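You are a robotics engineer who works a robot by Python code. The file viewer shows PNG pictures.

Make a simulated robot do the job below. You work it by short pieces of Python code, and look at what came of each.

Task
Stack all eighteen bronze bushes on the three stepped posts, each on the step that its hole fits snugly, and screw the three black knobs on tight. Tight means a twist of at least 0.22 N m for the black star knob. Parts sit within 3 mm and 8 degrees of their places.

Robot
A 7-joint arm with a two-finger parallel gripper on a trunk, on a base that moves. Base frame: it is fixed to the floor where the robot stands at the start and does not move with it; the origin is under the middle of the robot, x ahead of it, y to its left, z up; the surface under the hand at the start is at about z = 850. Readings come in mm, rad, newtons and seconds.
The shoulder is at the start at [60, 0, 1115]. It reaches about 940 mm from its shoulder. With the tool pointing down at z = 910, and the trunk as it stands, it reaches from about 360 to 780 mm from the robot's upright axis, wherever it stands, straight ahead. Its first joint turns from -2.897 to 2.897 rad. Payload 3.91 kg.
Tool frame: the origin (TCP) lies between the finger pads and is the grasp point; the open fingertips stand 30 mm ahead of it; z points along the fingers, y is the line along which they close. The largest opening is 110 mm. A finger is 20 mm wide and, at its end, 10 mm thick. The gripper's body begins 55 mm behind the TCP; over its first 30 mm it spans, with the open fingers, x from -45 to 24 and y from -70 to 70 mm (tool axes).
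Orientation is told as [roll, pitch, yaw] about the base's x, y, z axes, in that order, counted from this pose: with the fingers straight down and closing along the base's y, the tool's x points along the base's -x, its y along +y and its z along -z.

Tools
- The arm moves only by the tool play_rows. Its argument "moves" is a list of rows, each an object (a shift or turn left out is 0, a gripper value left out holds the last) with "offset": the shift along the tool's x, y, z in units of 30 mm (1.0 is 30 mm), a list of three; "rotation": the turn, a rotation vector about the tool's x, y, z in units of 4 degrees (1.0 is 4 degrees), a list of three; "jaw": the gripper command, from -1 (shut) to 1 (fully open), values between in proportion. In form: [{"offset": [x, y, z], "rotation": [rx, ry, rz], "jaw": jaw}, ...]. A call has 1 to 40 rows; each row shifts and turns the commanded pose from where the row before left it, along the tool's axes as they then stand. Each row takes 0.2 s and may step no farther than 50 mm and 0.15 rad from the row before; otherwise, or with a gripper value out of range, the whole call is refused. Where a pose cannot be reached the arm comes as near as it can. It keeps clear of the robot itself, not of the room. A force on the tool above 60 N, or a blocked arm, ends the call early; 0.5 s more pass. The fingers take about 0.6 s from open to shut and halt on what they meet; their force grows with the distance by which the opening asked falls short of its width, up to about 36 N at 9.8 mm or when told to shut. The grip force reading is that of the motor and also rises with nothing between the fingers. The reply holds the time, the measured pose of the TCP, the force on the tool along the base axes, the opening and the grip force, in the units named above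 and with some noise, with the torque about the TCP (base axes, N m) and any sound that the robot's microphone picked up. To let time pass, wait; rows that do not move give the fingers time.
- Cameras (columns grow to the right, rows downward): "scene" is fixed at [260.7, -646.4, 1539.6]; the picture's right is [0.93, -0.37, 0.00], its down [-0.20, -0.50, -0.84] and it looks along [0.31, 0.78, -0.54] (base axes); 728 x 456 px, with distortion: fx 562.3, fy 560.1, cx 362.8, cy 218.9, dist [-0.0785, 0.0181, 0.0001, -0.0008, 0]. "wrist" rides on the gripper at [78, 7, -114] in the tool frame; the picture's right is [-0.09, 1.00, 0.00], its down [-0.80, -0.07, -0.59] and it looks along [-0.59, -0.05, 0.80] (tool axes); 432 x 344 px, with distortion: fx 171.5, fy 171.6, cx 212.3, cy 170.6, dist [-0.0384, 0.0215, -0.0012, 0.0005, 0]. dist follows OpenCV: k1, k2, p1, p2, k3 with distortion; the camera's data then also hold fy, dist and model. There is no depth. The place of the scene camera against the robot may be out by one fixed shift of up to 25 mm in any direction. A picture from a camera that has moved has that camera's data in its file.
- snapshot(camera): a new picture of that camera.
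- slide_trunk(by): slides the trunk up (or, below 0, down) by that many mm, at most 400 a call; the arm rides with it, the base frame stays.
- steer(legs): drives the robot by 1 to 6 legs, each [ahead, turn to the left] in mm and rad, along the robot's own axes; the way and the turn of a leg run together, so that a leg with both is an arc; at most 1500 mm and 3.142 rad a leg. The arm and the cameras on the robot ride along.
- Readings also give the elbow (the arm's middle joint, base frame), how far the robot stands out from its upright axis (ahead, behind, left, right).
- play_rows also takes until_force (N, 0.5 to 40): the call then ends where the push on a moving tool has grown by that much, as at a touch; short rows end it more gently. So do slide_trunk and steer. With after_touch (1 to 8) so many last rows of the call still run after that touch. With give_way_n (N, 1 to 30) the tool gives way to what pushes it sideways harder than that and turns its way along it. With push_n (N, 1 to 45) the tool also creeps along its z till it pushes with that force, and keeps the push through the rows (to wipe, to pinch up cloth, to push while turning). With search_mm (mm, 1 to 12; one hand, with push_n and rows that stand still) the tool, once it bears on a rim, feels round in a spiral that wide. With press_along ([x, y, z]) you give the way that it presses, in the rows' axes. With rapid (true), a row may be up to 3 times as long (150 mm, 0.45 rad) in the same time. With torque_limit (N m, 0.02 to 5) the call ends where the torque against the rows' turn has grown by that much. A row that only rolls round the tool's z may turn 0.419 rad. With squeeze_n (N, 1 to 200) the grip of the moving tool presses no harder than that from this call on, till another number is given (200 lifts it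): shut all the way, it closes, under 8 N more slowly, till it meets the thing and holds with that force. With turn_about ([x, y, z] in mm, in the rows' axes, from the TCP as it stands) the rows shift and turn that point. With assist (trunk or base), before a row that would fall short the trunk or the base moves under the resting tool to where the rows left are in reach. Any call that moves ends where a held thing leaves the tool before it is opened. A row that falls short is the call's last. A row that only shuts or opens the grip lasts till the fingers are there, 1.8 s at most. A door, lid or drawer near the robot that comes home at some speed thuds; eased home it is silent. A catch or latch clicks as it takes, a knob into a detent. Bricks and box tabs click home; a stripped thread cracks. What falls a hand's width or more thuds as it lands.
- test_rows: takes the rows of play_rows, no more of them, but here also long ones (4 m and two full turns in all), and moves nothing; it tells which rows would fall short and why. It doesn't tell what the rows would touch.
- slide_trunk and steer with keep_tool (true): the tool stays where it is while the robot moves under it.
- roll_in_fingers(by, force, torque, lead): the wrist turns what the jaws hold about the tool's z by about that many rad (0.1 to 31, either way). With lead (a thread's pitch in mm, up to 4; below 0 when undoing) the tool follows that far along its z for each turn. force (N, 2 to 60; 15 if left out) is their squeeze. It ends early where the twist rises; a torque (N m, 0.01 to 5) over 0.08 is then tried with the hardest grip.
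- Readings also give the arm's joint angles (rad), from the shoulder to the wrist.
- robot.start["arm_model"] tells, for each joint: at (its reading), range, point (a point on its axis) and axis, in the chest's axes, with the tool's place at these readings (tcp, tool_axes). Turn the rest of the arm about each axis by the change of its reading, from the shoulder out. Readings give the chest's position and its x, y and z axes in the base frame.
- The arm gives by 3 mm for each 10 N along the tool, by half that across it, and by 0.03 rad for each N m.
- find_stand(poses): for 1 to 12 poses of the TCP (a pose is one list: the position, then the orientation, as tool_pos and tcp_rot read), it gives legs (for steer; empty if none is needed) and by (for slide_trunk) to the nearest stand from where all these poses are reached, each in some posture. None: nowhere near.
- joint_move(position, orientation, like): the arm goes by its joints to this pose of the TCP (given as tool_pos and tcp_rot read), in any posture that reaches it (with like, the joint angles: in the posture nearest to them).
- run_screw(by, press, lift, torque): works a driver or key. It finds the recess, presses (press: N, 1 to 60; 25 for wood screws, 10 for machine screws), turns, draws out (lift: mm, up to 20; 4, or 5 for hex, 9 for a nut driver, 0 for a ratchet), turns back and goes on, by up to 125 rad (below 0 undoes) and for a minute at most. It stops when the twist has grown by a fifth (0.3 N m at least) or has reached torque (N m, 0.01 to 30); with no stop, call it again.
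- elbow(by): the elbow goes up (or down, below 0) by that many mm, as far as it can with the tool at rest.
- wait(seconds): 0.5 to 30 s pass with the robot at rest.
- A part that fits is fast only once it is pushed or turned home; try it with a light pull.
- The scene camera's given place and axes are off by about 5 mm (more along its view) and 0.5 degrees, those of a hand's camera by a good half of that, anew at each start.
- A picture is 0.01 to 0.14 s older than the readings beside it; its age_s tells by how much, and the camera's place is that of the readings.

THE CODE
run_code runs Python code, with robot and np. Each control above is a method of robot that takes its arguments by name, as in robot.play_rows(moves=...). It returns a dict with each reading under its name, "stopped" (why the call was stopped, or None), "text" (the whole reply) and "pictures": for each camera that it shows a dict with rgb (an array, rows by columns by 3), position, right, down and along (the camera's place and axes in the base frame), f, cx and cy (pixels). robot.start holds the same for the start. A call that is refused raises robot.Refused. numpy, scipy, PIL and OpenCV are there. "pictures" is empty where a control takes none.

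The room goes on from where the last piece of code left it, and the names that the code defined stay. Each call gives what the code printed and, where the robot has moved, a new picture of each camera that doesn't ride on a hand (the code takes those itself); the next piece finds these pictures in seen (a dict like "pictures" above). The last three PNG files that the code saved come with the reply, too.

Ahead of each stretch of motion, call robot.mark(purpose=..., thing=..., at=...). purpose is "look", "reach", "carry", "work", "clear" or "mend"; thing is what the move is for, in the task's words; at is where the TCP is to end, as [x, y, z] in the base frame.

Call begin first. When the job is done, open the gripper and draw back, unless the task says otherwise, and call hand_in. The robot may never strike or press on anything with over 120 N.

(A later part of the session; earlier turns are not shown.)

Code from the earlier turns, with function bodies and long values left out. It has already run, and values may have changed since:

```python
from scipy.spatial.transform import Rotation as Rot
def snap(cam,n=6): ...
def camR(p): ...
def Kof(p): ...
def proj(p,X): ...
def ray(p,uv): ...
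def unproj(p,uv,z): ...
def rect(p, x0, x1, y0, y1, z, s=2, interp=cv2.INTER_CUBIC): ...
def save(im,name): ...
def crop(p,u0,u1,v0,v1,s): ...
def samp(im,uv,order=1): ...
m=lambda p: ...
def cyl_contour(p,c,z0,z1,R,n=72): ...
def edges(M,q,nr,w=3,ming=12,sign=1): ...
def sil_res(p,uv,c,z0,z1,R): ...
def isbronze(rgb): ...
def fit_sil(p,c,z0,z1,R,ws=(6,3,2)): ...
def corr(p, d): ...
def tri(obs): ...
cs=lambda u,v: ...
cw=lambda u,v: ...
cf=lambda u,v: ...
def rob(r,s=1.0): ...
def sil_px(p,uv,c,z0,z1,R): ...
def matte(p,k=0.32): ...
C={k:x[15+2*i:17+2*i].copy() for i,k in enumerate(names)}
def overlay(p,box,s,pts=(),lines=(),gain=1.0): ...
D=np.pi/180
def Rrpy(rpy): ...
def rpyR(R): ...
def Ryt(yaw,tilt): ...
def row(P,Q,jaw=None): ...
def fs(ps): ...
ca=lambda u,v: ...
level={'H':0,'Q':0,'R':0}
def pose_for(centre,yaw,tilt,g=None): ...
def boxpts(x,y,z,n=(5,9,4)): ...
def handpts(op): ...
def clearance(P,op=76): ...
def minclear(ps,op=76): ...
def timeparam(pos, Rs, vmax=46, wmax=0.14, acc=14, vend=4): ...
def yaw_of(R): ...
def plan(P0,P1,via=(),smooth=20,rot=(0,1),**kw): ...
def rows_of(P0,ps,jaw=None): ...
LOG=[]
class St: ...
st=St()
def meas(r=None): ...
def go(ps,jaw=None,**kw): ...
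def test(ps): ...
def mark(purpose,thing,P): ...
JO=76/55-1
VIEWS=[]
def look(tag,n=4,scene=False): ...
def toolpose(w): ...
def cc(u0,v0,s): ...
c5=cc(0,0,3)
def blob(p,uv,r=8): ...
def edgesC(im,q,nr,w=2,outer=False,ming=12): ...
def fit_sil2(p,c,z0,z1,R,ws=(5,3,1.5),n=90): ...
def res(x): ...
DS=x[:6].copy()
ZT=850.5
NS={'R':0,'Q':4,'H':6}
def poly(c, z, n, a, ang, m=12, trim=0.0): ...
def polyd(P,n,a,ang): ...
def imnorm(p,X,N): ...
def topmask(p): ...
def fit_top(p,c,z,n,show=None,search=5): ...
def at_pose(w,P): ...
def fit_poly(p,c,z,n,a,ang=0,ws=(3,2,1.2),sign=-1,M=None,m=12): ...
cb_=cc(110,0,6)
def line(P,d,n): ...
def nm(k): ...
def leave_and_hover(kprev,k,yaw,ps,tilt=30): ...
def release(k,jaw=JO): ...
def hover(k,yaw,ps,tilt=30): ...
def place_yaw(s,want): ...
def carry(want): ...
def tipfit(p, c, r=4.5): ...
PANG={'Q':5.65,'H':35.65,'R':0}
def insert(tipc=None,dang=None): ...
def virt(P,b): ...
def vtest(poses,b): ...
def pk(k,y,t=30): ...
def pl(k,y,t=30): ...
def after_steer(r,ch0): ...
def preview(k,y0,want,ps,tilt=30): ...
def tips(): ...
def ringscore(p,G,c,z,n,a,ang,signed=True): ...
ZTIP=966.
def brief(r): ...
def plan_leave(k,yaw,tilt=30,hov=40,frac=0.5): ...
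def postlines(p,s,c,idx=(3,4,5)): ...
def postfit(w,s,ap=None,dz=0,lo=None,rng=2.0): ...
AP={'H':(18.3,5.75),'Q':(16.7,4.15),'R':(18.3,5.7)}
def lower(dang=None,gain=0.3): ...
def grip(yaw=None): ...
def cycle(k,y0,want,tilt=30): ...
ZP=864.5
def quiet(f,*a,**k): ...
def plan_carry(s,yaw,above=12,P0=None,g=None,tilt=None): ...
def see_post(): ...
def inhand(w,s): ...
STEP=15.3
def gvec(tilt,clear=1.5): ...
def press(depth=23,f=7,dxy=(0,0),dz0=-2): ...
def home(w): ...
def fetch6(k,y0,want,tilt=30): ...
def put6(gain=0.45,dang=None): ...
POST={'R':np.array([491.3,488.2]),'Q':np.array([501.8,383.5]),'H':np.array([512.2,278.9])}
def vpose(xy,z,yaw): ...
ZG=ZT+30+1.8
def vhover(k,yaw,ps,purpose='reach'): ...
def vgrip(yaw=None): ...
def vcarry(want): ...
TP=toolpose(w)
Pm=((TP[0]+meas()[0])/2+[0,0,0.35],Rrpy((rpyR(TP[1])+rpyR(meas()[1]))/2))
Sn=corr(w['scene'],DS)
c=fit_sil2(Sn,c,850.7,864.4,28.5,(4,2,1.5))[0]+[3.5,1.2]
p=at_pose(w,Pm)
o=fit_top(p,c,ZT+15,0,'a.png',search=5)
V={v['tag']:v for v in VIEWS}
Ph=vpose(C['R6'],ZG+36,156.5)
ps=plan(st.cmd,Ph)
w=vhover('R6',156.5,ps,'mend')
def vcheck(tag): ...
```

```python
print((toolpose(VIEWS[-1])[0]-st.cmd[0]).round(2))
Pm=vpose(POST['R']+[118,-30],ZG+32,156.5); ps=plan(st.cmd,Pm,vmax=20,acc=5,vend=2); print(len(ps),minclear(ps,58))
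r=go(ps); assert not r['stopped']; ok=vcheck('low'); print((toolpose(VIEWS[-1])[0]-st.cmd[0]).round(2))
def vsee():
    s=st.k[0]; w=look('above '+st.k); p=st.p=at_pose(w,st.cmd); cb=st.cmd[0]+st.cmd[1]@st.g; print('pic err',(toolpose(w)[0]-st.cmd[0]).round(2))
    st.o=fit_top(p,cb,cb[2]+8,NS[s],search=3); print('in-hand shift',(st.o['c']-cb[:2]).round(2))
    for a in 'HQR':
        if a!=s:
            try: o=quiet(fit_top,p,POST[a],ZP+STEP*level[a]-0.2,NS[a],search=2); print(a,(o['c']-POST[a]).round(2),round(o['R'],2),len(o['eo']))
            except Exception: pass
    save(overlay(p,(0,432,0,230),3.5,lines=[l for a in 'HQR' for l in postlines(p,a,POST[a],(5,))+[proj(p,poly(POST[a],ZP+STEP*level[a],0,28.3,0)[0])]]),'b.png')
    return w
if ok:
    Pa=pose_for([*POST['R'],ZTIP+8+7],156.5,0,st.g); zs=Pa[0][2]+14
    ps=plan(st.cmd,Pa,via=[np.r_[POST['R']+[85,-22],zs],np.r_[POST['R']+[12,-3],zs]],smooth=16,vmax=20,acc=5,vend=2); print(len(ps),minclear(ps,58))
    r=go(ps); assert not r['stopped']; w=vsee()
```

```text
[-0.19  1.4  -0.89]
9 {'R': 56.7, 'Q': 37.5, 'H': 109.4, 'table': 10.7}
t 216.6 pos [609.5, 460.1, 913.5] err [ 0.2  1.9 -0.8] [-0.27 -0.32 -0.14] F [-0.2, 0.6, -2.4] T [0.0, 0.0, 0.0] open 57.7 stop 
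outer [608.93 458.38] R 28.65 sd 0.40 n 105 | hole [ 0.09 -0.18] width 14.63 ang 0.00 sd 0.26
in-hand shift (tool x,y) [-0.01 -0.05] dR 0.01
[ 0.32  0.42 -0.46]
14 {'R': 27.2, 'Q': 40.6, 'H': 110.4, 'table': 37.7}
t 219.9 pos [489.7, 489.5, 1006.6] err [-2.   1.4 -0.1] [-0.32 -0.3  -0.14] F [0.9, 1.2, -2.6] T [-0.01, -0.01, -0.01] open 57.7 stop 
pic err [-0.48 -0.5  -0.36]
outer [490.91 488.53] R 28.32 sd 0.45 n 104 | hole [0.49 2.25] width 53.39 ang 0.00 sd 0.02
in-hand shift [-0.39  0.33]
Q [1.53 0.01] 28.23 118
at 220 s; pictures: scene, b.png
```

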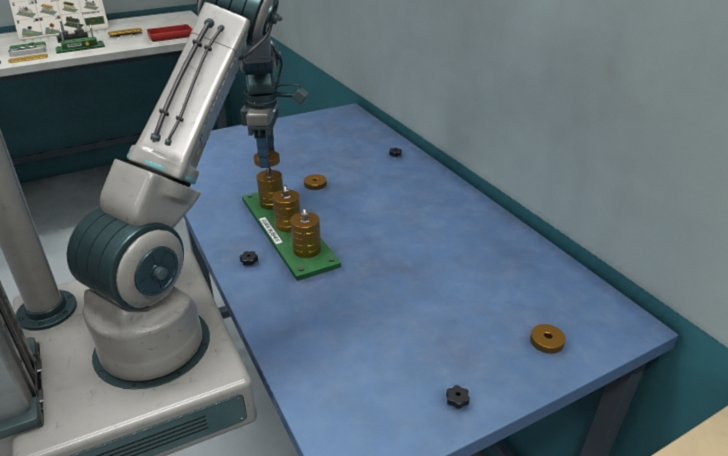

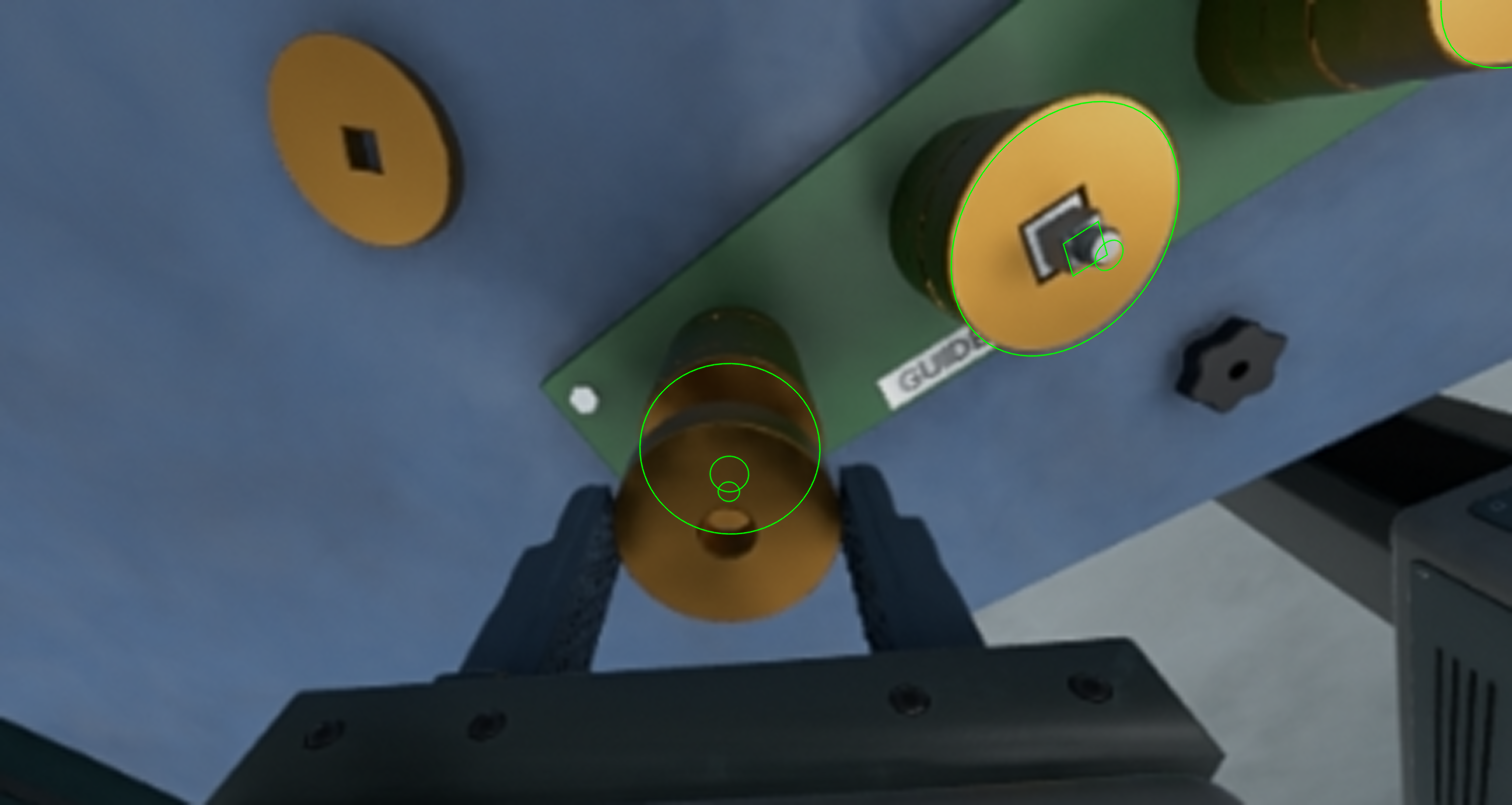

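```python
t=tipfit(st.p,POST['Q']); print(t['c']-POST['Q'],t['a'])
tgt=POST['R']+[1.1,-0.2]
Pb=pose_for([*tgt,ZP+6*STEP+2+7],156.5,0,st.g)
r=go(plan(st.cmd,Pb,via=[np.r_[Pb[0][:2],st.cmd[0][2]-3]],smooth=1,vmax=6,acc=3,vend=2))
w=look('pre R6',4); p=at_pose(w,st.cmd); cb=st.cmd[0]+st.cmd[1]@st.g; print('pic err',(toolpose(w)[0]-st.cmd[0]).round(2))
u,v=proj(p,cb+[0,0,8])
L=[proj(p,poly(cb,cb[2]+8,0,a,0)[0]) for a in(28.3,7.1)]+[proj(p,poly(cb,ZTIP,0,3,0)[0])]
save(np.hstack([overlay(p,(u-36,u+36,v-38,v+32),10,lines=L,gain=1.5),overlay(p,(u-12,u+12,v-12,v+12),30,lines=L,gain=1.5)[:700]]),'a.png')
```

```text
[1.893 0.328] 2.9841389115564474
t 221.0 pos [492.1, 488.6, 991.1] err [-0.7  0.7  0.1] [-0.32 -0.3  -0.14] F [0.5, 0.6, -2.8] T [-0.01, 0.03, 0.04] open 57.7 stop 
pic err [ 0.24  0.23 -0.4 ]
at 221 s; pictures: scene, a.png
```

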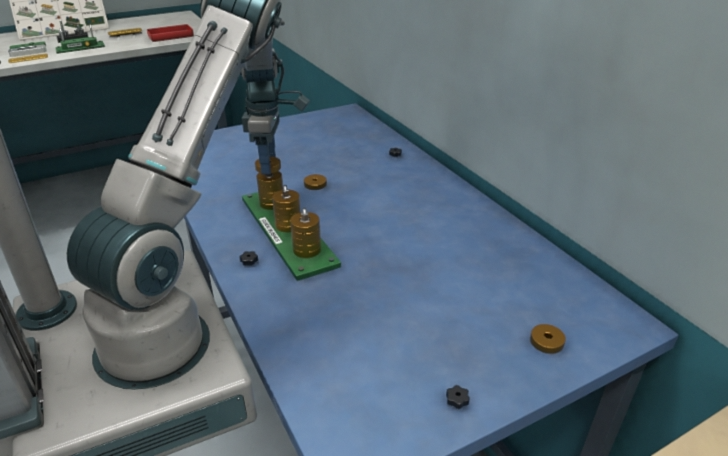

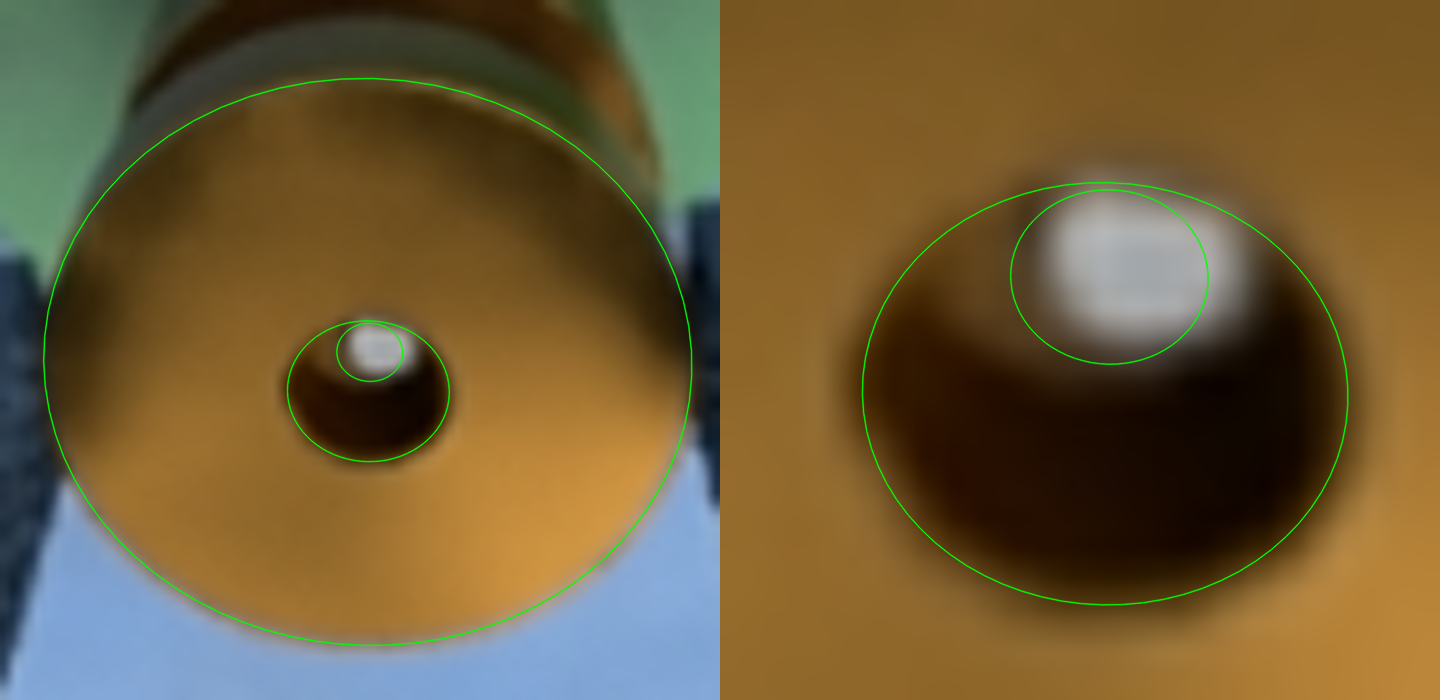

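```python
def vpress(dtool=(0,0),dz0=-0.5,f=7):
    s=st.k[0]; zs=ZP+STEP*level[s]; d=st.cmd[1]@np.r_[dtool,0]; Pb=(st.cmd[0]+[d[0],d[1],0],st.cmd[1]); depth=(Pb[0]+Pb[1]@st.g)[2]-7-zs+4
    ps=[(Pb[0]+[0,0,dz0],Pb[1])]; ps+=line(ps[0],[0,0,-dz0-depth],int(np.ceil((depth+dz0)/4.6)))
    r=go(ps,until_force=f)
    w=look('seat '+st.k,4,scene=True); z=(meas()[0][2]+toolpose(w)[0][2]+0.7)/2
    if r['stopped']: st.cmd=(np.r_[Pb[0][:2],z],Pb[1])
    w['cmd']=st.cmd; cb=np.r_[Pb[0][:2],z]+Pb[1]@st.g; p=at_pose(w,(np.r_[Pb[0][:2],z],Pb[1])); print('bottom z %.1f expected %.1f'%(cb[2]-7,zs),cb[:2].round(2))
    u,v=proj(p,cb+[0,0,8]); L=[proj(p,poly(cb,cb[2]+8,0,28.3,0)[0]),proj(p,poly(cb,cb[2]+8,NS[s],5.6 if s=='Q' else 7.1,PANG[s]*D)[0]),proj(p,poly(cb,ZTIP,0,3,0)[0])]
    save(np.hstack([overlay(p,(u-15,u+15,v-14,v+16),24,lines=L,gain=1.4)[:720],np.clip(crop(w['scene'],245,335,155,275,6)*1.3,0,255)]),'b.png')
    st.p=p; st.cb=cb
    return abs(cb[2]-7-zs)<2.8
ok=vpress((0.4,0.95)); print(ok)
if ok: t=tipfit(st.p,st.cb); print(t['c'],t['c']-st.cb[:2],t['a'],t['sd'])
```

```text
t 223.1 pos [491.8, 487.9, 972.3] err [-1.   1.1  2.6] [-0.32 -0.3  -0.14] F [0.1, 0.1, -2.2] T [-0.05, 0.01, 0.0] open 57.7 stop stopped in row 6: the force on the tool changed by as much as was aske
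bottom z 939.6 expected 941.0 [492.39 486.97]
True
[492.678 486.601] [ 0.29  -0.368] 2.8615346660478473 0.1548657454151738
at 223 s; pictures: scene, b.png
```

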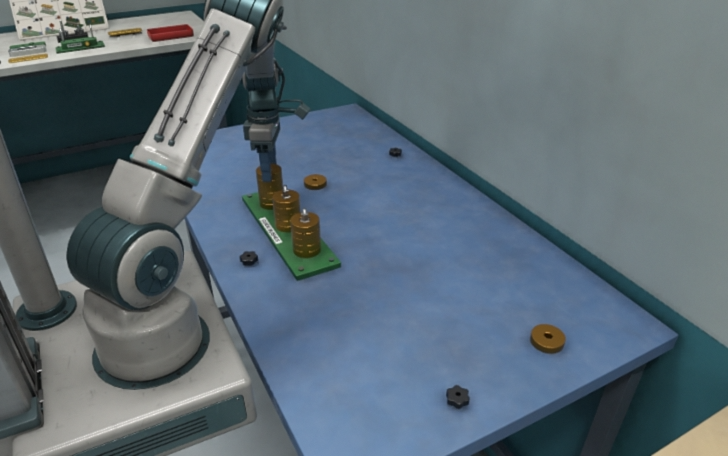

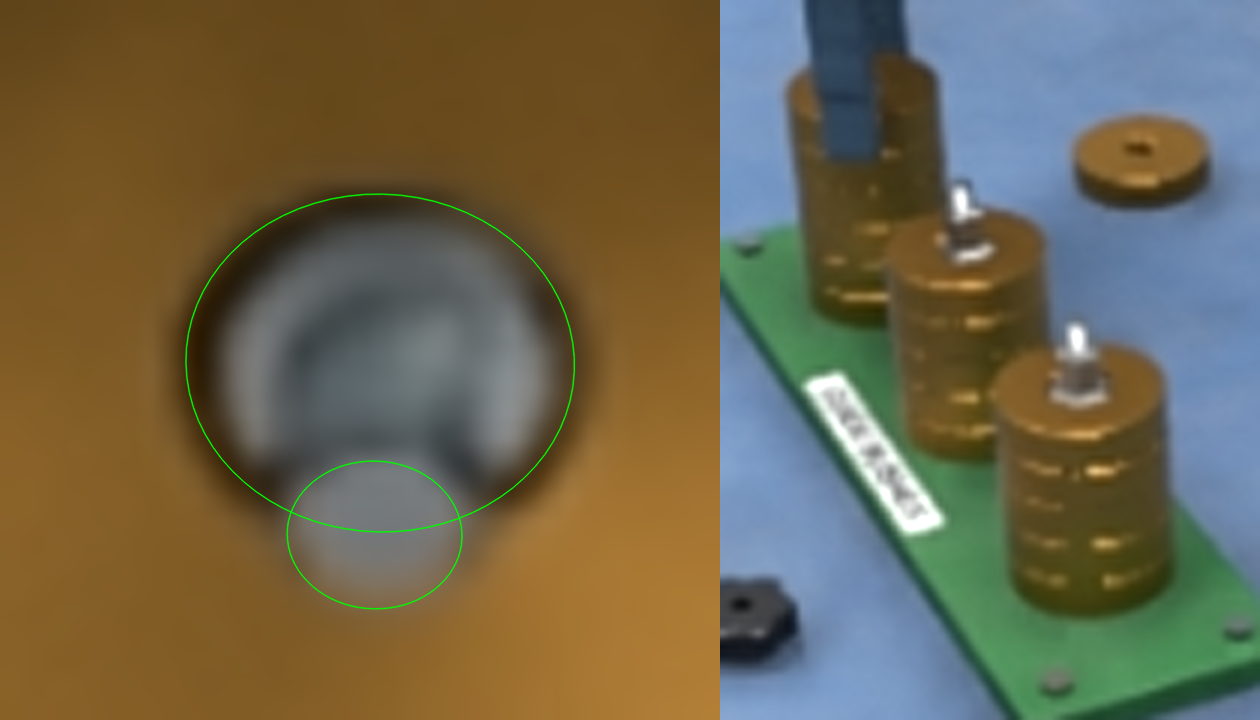

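```python
level['R']=6
def roterr(n):
    E=[]
    for v in VIEWS[-n:]: E+=[Rot.from_matrix(v['cmd'][1].T@toolpose(v)[1]).as_rotvec(),Rot.from_matrix(v['cmd'][1].T@v['meas'][1]).as_rotvec()]
    return np.mean(E,0),np.std(E,0)
e,sd=roterr(7); print(e/D,sd/D)
st.cmd=(st.cmd[0]+[-1.0,1.2,0],st.cmd[1]@Rot.from_rotvec(0.8*e).as_matrix())
POST={'R':np.array([491.5,488.0]),'Q':np.array([501.9,383.4]),'H':np.array([512.3,278.8])}
C['Q6']=np.array([622.3,562.6])
def vplan_leave(k,yaw,zh,frac=0.55,up=22):
    P0=st.cmd; Ph=vpose(C[k],zh,yaw); zs=max(ZTIP+30+up,P0[0][2]+40)
    d=Ph[0][:2]-P0[0][:2]; L=np.linalg.norm(d)
    via=[np.r_[P0[0][:2],zs],np.r_[P0[0][:2]+d*max(frac,min(0.85,110/L)),zs]]
    return plan(P0,Ph,via=via,smooth=14,rot=(min(0.3,(zs-10-P0[0][2])/(L+150)),1.0))
def slowcarry(want,mid):
    s=st.k[0]; yaw=place_yaw(s,want); Pa=pose_for([*POST[s],ZTIP+7+7],yaw,0,st.g); zs=Pa[0][2]+14; mid=np.array(mid,float); u=mid/np.linalg.norm(mid)
    Pm=vpose(POST[s]+mid,ZG+30,(yaw+st.yaw)/2); P0=st.cmd; d=Pm[0]-P0[0]
    p1=plan(P0,Pm,via=[P0[0]+[0,0,14],P0[0]+[d[0]*.3,d[1]*.3,24]],smooth=7,vmax=24,acc=5,vend=1.5,rot=(0.1,1))
    p2=plan(Pm,Pa,via=[np.r_[POST[s]+u*88,zs],np.r_[POST[s]+u*12,zs]],smooth=16,vmax=22,acc=5,vend=2)
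    cl=minclear(p1+p2,58); tx=test(p1[::2]+p2[::2]+[Pa]); print('yaw %.1f'%yaw,len(p1),len(p2),cl,tx); assert min(cl[a] for a in 'HQR')>12 and tx=='every row is in reach'
    mark('carry',nm(st.k),pose_for([*POST[s],ZP+STEP*5+7],yaw,0,st.g))
    r=go(p1); assert not r['stopped']; assert vcheck('low')
    r=go(p2); assert not r['stopped']; st.yaw=yaw
    return vsee()
ps=vplan_leave('Q6',165,ZG+36); print(len(ps),minclear(ps[2:]),clearance(vpose(C['Q6'],ZG,165)),test(ps+[vpose(C['Q6'],ZG,165)]))
release('R6'); w=vhover('Q6',165,ps); assert abs(2*st.o['a']-11.2)<1.2
vgrip(); w=slowcarry(116,[118,50])
```

```text
[-0.096  0.342  0.193] [0.066 0.074 0.084]
9 {'R': 26.2, 'Q': 65.2, 'H': 154.0, 'table': 37.8} {'R': 43.1, 'Q': 107.9, 'H': 204.0, 'table': 1.8} every row is in reach
t 223.6 pos [491.6, 487.5, 972.2] err [-0.2 -0.5 -0.1] [-0.09 -0.1   0.01] F [0.7, 0.0, 0.0] T [-0.01, 0.0, 0.02] open 75.6 stop 
    ['mean force: [0.15, 0.05, -1.06]']
t 225.9 pos [622.5, 563.6, 919.1] err [0.2 1.  0.8] [0.3  0.22 0.07] F [-0.3, -0.4, 0.1] T [-0.02, -0.01, 0.06] open 75.6 stop 
pic err [-0.21  0.05 -0.05] q [-0.6, 1.197, 0.559, 0.871, -0.553, 1.189, -1.737]
outer [622.29 561.26] R 28.27 sd 0.16 n 120 | hole [-0.06 -0.03] width 11.36 ang 53.40 sd 0.12
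shift [-0.01 -1.34]
t 227.8 pos [622.1, 561.8, 883.0] err [-0.2  0.5  0.7] [0.24 0.23 0.07] F [1.2, -0.3, 1.1] T [0.09, 0.01, 0.04] open 57.4 stop 
outer [622.24 561.18] R 28.38 sd 0.18 n 117 | hole [-0.25  0.04] width 11.15 ang 54.39 sd 0.17
g [-0.03  0.09 25.36] rel -111.01
yaw 116.7 11 13 {'R': 37.1, 'Q': 21.7, 'H': 70.8, 'table': 5.3} every row is in reach
t 230.3 pos [620.6, 433.0, 911.9] err [ 0.7 -0.4 -0.4] [0.42 0.25 0.4 ] F [0.9, 0.1, -3.6] T [-0.01, -0.04, 0.05] open 57.4 stop 
outer [619.59 433.54] R 28.16 sd 0.36 n 116 | hole [ 0.04 -0.11] width 11.41 ang 28.96 sd 0.14
in-hand shift (tool x,y) [-0.3  -0.01] dR -0.22
t 233.4 pos [502.0, 383.3, 1006.1] err [ 0.  -0.1  0.7] [0.05 0.03 0.4 ] F [0.3, 0.4, -2.9] T [-0.02, 0.0, -0.03] open 57.4 stop 
pic err [ 2.14 -0.06 -0.96]
outer [501.85 383.5 ] R 28.43 sd 0.28 n 113 | hole [-0.01 -0.49] width 11.65 ang 4.04 sd 0.29
in-hand shift [-0.05  0.1 ]
H [-0.87  1.21] 28.28 80
R [-0.22 -2.28] 29.04 17
at 233 s; pictures: scene, a.png, b.png
```

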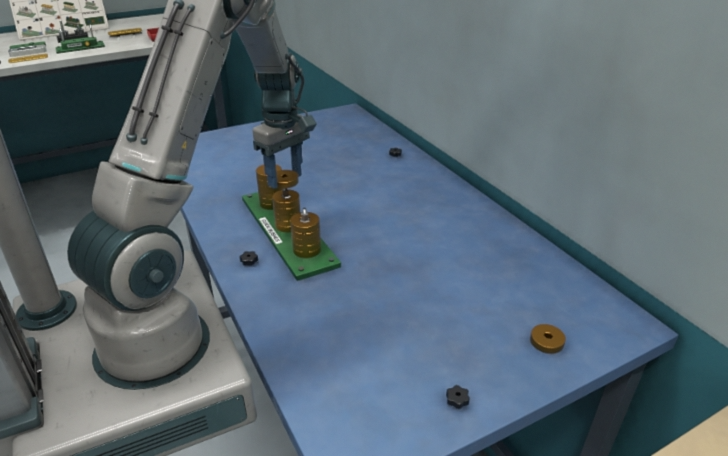

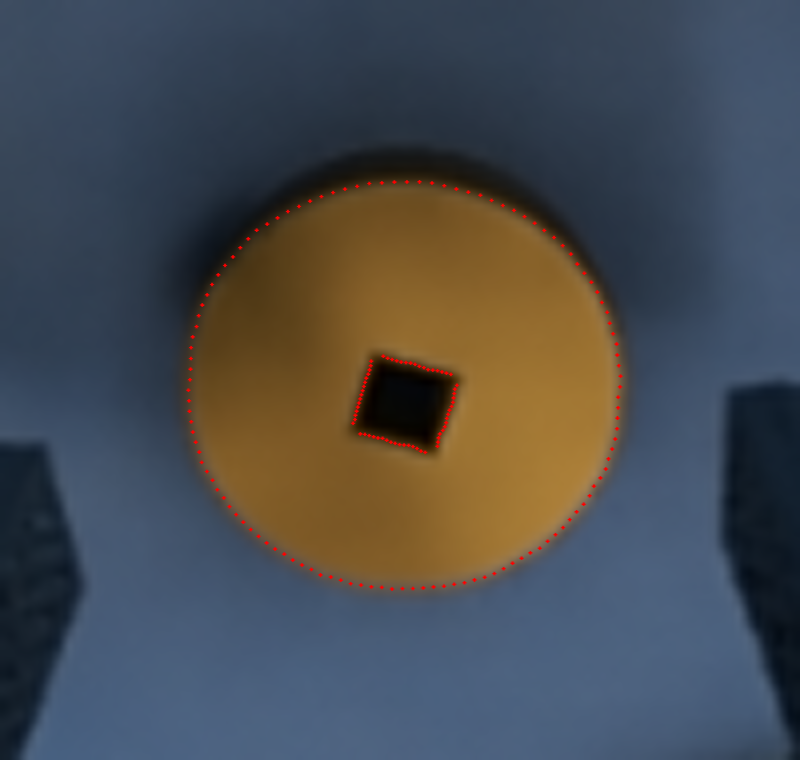

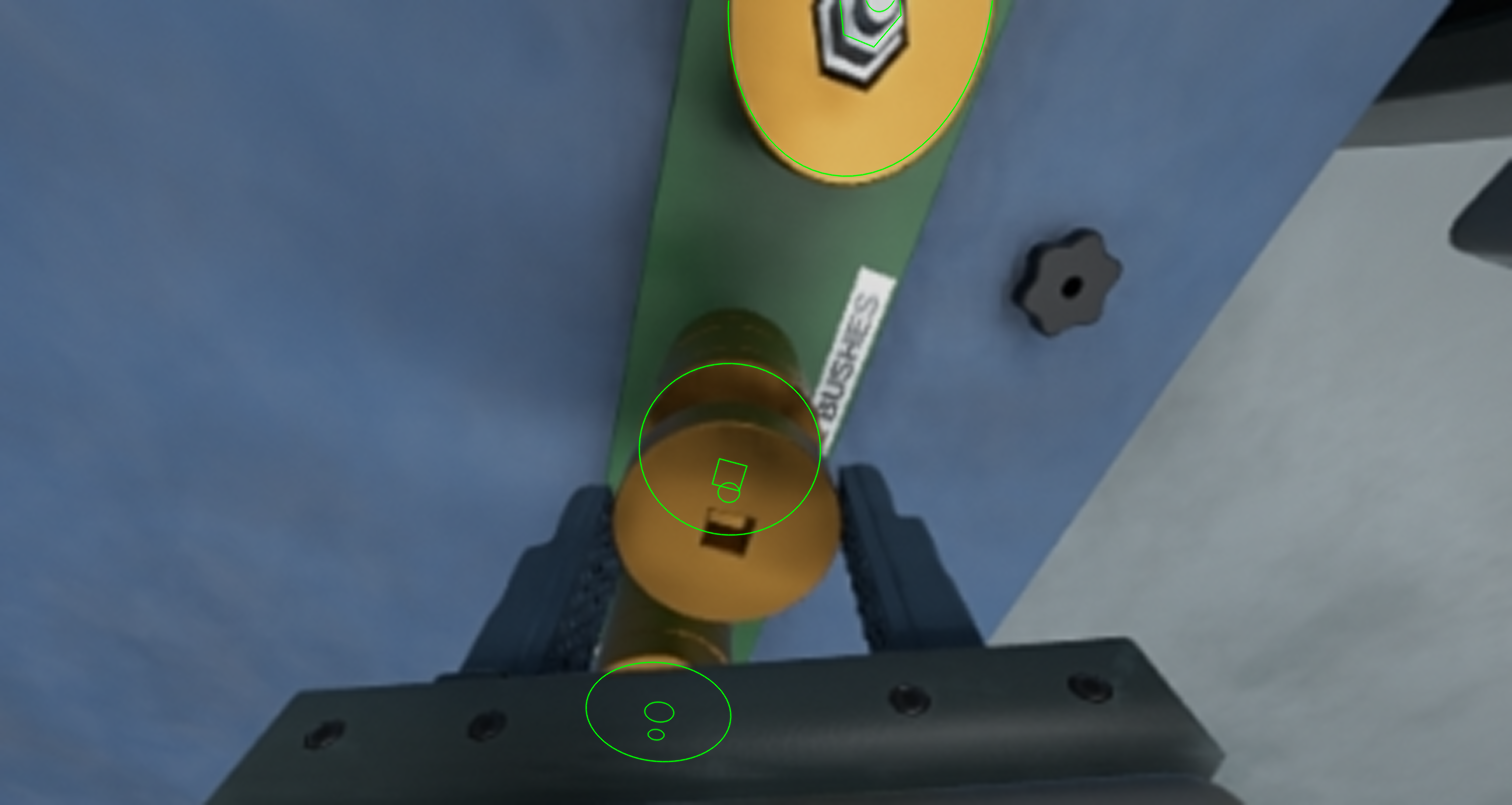

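```python
def vlower(tgt,yaw=None):
    s=st.k[0]; yaw=st.yaw if yaw is None else yaw; st.yaw=yaw
    Pb=pose_for([*tgt,ZP+6*STEP+1.2+7],yaw,0,st.g); P1=(np.r_[Pb[0][:2],st.cmd[0][2]-3],Pb[1])
    r=go([P1]+line(P1,Pb[0]-P1[0],3),until_force=6)
    if r['stopped']: st.cmd=(np.r_[Pb[0][:2],meas()[0][2]],Pb[1])
    w=look('pre '+st.k,5); p=at_pose(w,st.cmd); cb=st.cmd[0]+st.cmd[1]@st.g; print('pic err',(toolpose(w)[0]-st.cmd[0]).round(2),'bottom',cb[2]-7)
    u,v=proj(p,cb+[0,0,8])
    L=[proj(p,poly(cb,cb[2]+8,0,28.3,0)[0]),proj(p,poly(cb,cb[2]+8,NS[s],5.6 if s=='Q' else 7.1,PANG[s]*D)[0]),proj(p,poly(cb,ZTIP,0,3,0)[0])]
    save(np.hstack([overlay(p,(u-36,u+36,v-38,v+32),10,lines=L,gain=1.5),overlay(p,(u-12,u+12,v-12,v+12),30,lines=L,gain=1.5)[:700]]),'a.png')
vlower(POST['Q']+[-0.3,0.5],117.2)
```

```text
t 234.5 pos [503.2, 383.7, 990.3] err [ 1.5 -0.2  0.4] [0.02 0.08 0.26] F [0.2, -0.1, -2.9] T [-0.05, -0.01, 0.03] open 57.4 stop 
pic err [ 1.25 -1.79 -0.66] bottom 957.5
at 235 s; pictures: scene, a.png
```

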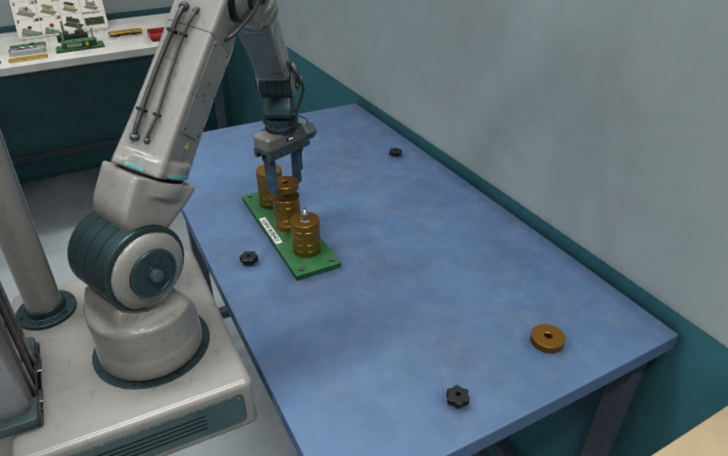

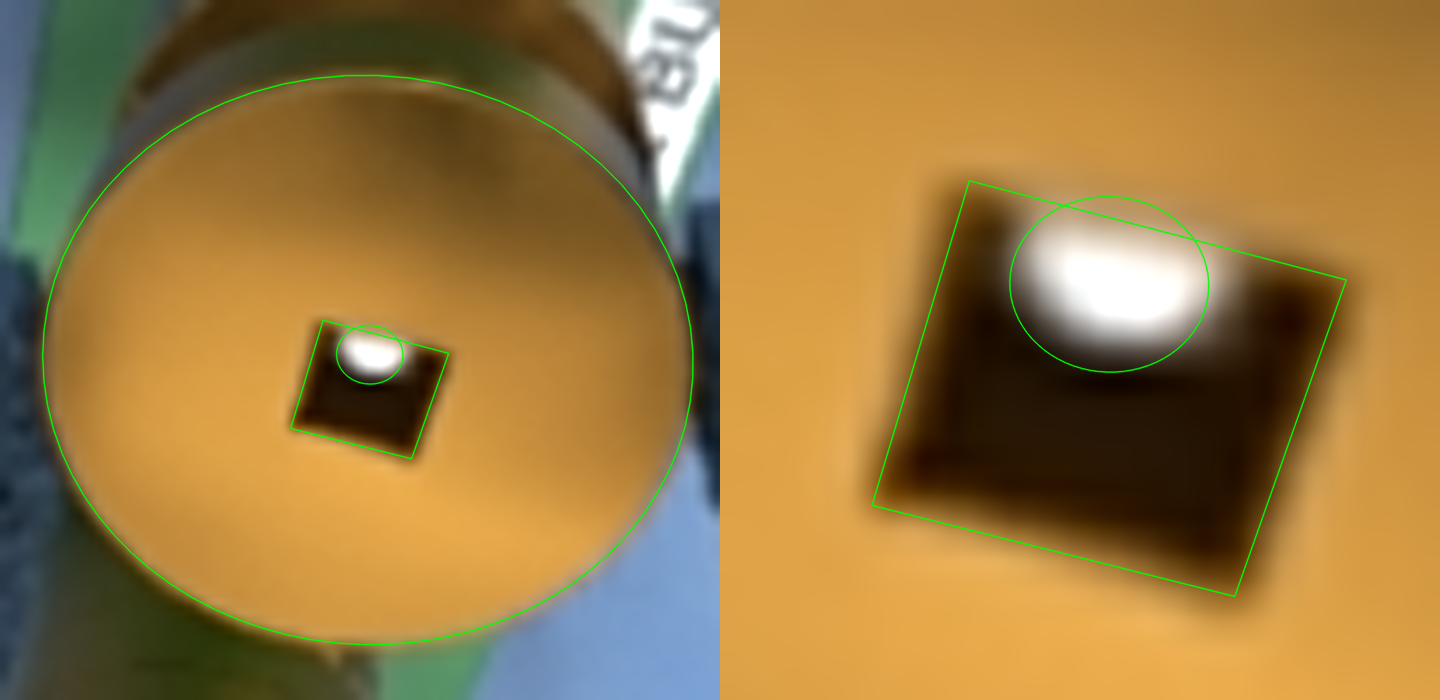

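```python
ok=vpress((0.25,0.45)); print(ok)
if ok: t=tipfit(st.p,st.cb); print(t['c'],t['c']-st.cb[:2],t['a'],t['sd'])
```

```text
t 235.7 pos [502.2, 382.6, 987.1] err [ 0.8 -0.9 17.7] [0.02 0.08 0.26] F [-0.4, -0.4, -3.4] T [0.0, 0.01, 0.03] open 57.4 stop stopped in row 4: the force on the tool changed by as much as was aske
bottom z 955.1 expected 941.0 [501.31 383.47]
False
at 236 s; pictures: scene, b.png
```

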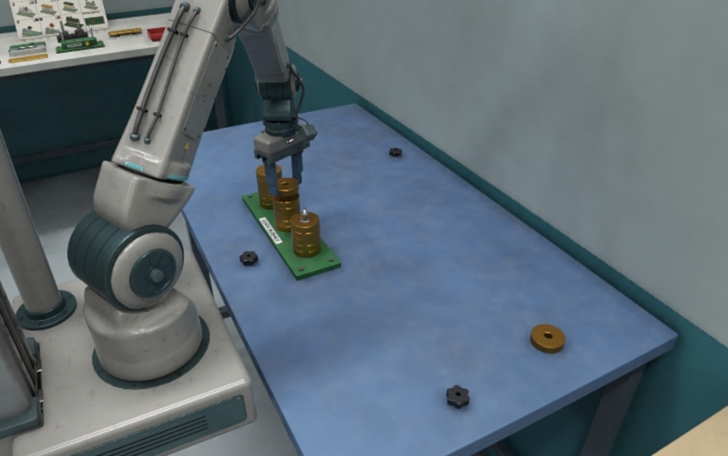

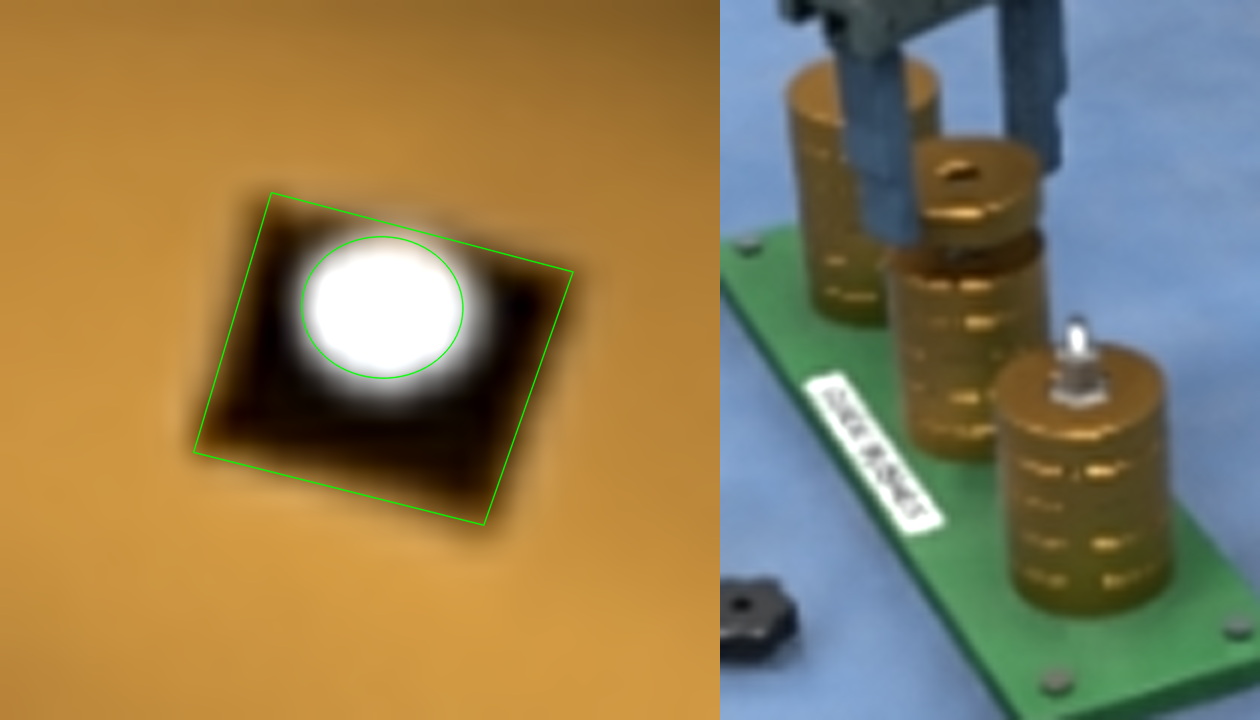

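```python
ok=vpress((-0.85,0.15),dz0=0.5); print(ok)
if ok: t=tipfit(st.p,st.cb); print(t['c'],t['c']-st.cb[:2],t['a'],t['sd'])
```

```text
t 236.9 pos [501.5, 383.7, 987.4] err [ 0.6 -0.5 18. ] [-0.03  0.05  0.26] F [0.7, -1.9, -2.2] T [-0.06, -0.01, -0.03] open 57.4 stop stopped in row 3: the force on the tool changed by as much as was aske
bottom z 954.8 expected 941.0 [500.79 384.16]
False
at 237 s; pictures: scene, b.png
```

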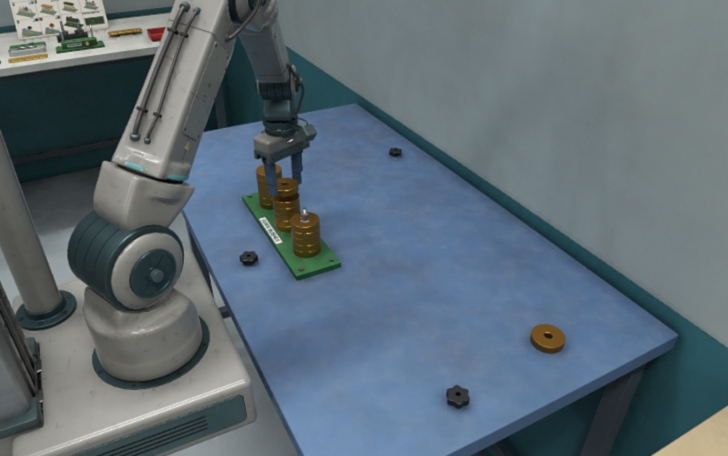

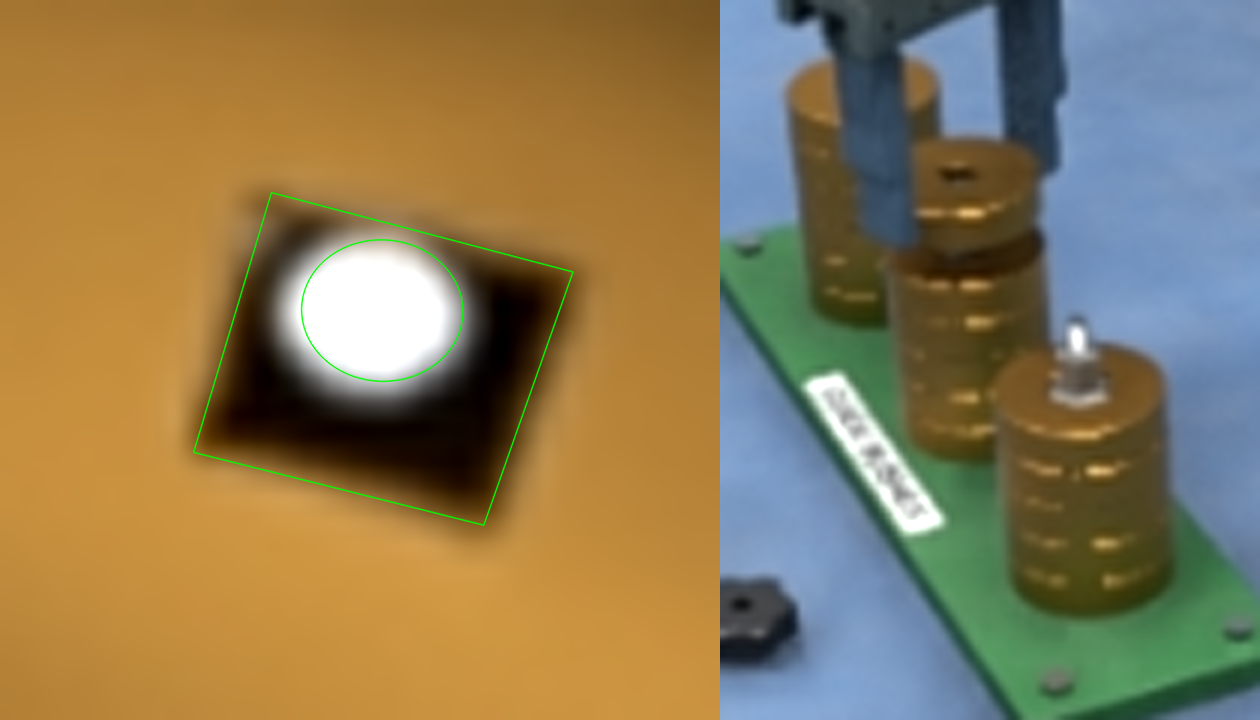

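```python
V={v['tag']:v for v in VIEWS}
def joint_fit(w,s,c0,tipuv,zr):
    p=at_pose(w,toolpose(w)); G=np.log(p['rgb'][...,2]+15)
    t=fit_poly(p,unproj(p,tipuv,965.5)[0],965.5,0,3,ws=(1.5,1.0),M=p['rgb'].min(2)); c=t['c']; a1,a6=AP[s]; out=[]
    for i in(5,4):
        best=max((ringscore(p,G*100,c,z,NS[s],a,PANG[s]),round(z,2),round(a,2)) for z in np.arange(zr[i]-3,zr[i]+3,0.1) for a in a1+(a6-a1)*i/5+np.arange(-0.6,0.7,0.1)); out.append(best)
    print(w['tag'],s,c.round(2),round(t['a'],2),np.round(out,2).tolist())
    u,v=proj(p,[*c,955]); return overlay(p,(u-22,u+22,v-20,v+20),10,lines=[proj(p,poly(c,o[1],NS[s],o[2],PANG[s]*D)[0]) for o in out]+[proj(p,poly(c,965.5,0,t['a'],0)[0])])[:400,:440]
zr={5:955,4:940}
ims=[joint_fit(V['hover Q1'],'H',None,c5(1255,750),zr),joint_fit(V['above Q1'],'H',None,c5(929,376),zr),joint_fit(V['above R'],'Q',None,cb_(685,301),zr)]
save(np.hstack([np.pad(i,((0,400-i.shape[0]),(0,440-i.shape[1]),(0,0))) for i in ims]),'a.png')
for w in VIEWS[-3:]:
    P=(np.zeros(3),Ryt(180,0)); p=at_pose(w,P); cb=P[1]@st.g; o=quiet(fit_top,p,cb,cb[2]+8,4,search=3)
    t=fit_poly(p,cb,cb[2]+8-4.5,0,3.2,ws=(1.5,1.0),M=p['rgb'][...,2]); print(w['tag'],o['c'].round(2),o['ch'].round(2),round(o['ang']-180+117.2,1)%90,t['c'].round(2),round(t['a'],2))
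    p=at_pose(w,w['cmd']); o=quiet(fit_top,p,POST['H'],940.8,6,search=2); print('   H',(o['c']-POST['H']).round(2),o['R'].round(2),(w['cmd'][0]+w['cmd'][1]@st.g).round(2))
save(np.hstack([overlay(w,(168,248,105,190),9,gain=1.3) for w in VIEWS[-2:]]),'b.png')
```

```text
hover Q1 H [513.2  279.17] 2.99 [[0.44, 954.8, 6.35], [0.12, 939.4, 8.66]]
above Q1 H [512.89 279.83] 3.13 [[0.59, 955.4, 6.05], [0.42, 939.6, 8.46]]
above R Q [501.73 383.29] 3.18 [[0.29, 955.1, 4.25], [0.42, 939.8, 6.86]]
pre Q6 [-0.17 -0.07] [ 0.39 -0.34] 5.4 [ 1.06 -0.6 ] 2.06
   H [-1.03  1.15] 28.16 [501.6 383.9 964.5]
seat Q6 [-0.17 -0.07] [ 0.29 -0.33] 5.4 [-0.49 -0.21] 3.16
   H [-1.55  1.32] 28.35 [501.31 383.47 962.06]
seat Q6 [-0.19 -0.07] [ 0.32 -0.35] 5.0 [-0.59  0.35] 3.22
   H [-1.48  2.14] 28.37 [500.79 384.16 961.83]
at 237 s; pictures: a.png, b.png
```

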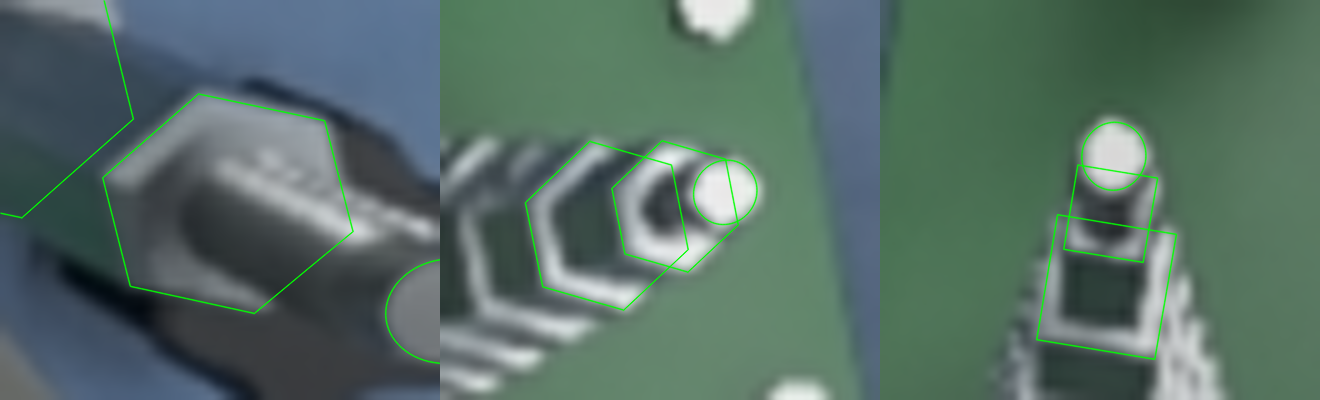

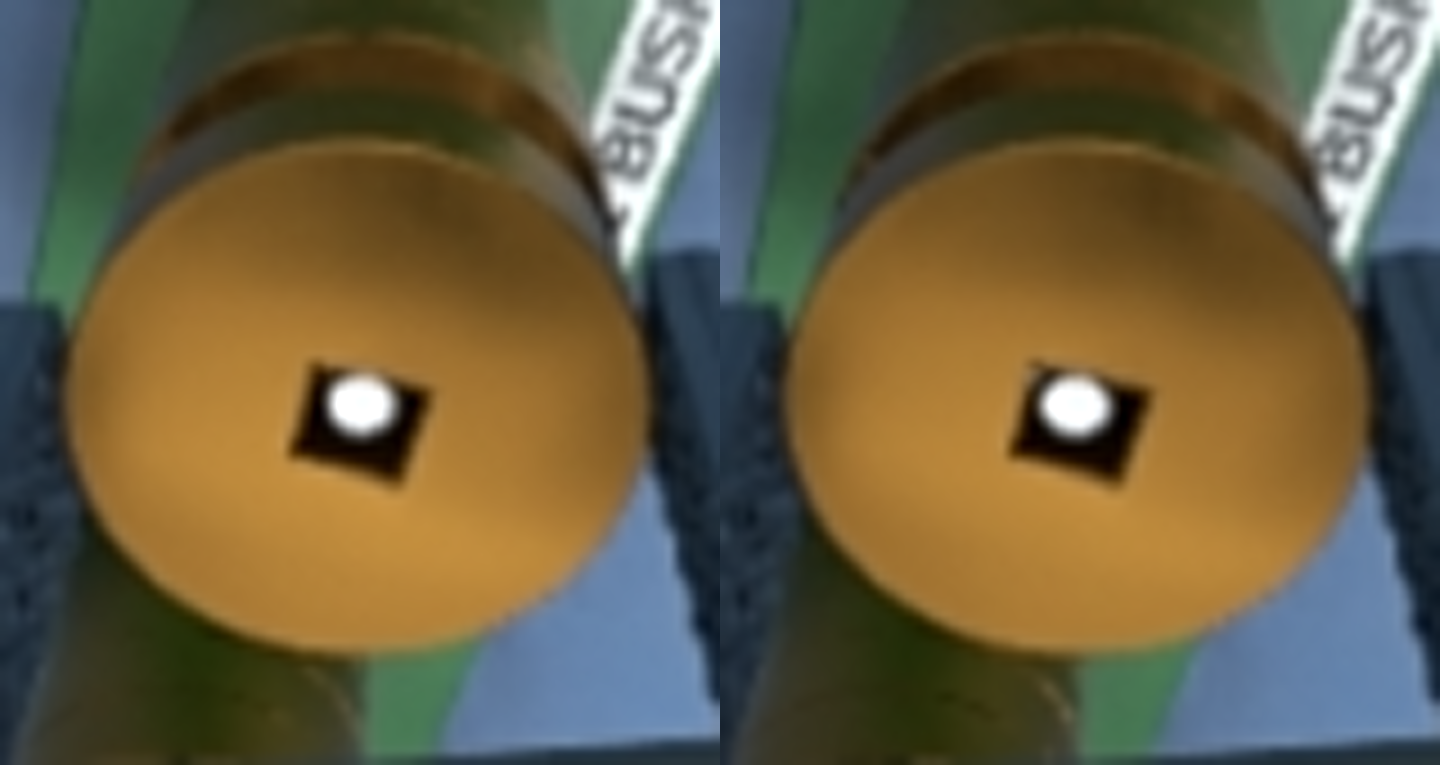

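```python
d=st.cmd[1]@np.array([0,-0.35,0]); P=(st.cmd[0]+[d[0],d[1],2.0],st.cmd[1])
r=go([P]); w=look('free Q6',4)
p=at_pose(w,w['cmd']); o=quiet(fit_top,p,POST['H'],940.8,6,search=2); print('   H',(o['c']-POST['H']).round(2),(w['cmd'][0]+w['cmd'][1]@st.g).round(2))
# post relative to H as seen in the last two pictures
hq=[]
for ww,tx,ty in[(VIEWS[-3],-0.66,0.05),(VIEWS[-2],-0.76,-0.5)]:
    pp=at_pose(ww,ww['cmd']); oo=quiet(fit_top,pp,POST['H'],940.8,6,search=2); hq.append((ww['cmd'][0]+ww['cmd'][1]@(st.g+[tx,ty,0]))[:2]-oo['c'])
need=o['c']+np.mean(hq,0)-(st.cmd[0]+st.cmd[1]@st.g)[:2]; dt=(st.cmd[1].T@np.r_[need,0])[:2]; print(hq,need,dt)
ok=vpress(0.7*np.clip(dt,-0.8,0.8),dz0=-0.3); print(ok)
```

```text
t 237.5 pos [501.9, 384.4, 989.1] err [ 0.7  0.1 -0.1] [0.02 0.08 0.26] F [0.0, -1.5, -3.1] T [-0.02, -0.02, -0.01] open 57.4 stop 
   H [-1.3  1.2] [501.1  384.32 963.83]
[array([ -9.783, 103.915]), array([ -9.93, 104.12])] [ 0.043 -0.297] [0.284 0.098]
t 238.8 pos [502.5, 383.2, 987.0] err [ 1.3 -0.9 17.6] [0.02 0.08 0.26] F [-0.4, -1.0, -2.9] T [-0.04, 0.03, 0.05] open 57.4 stop stopped in row 4: the force on the tool changed by as much as was aske
bottom z 954.6 expected 941.0 [501.13 384.11]
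False
at 239 s; pictures: scene, b.png
```

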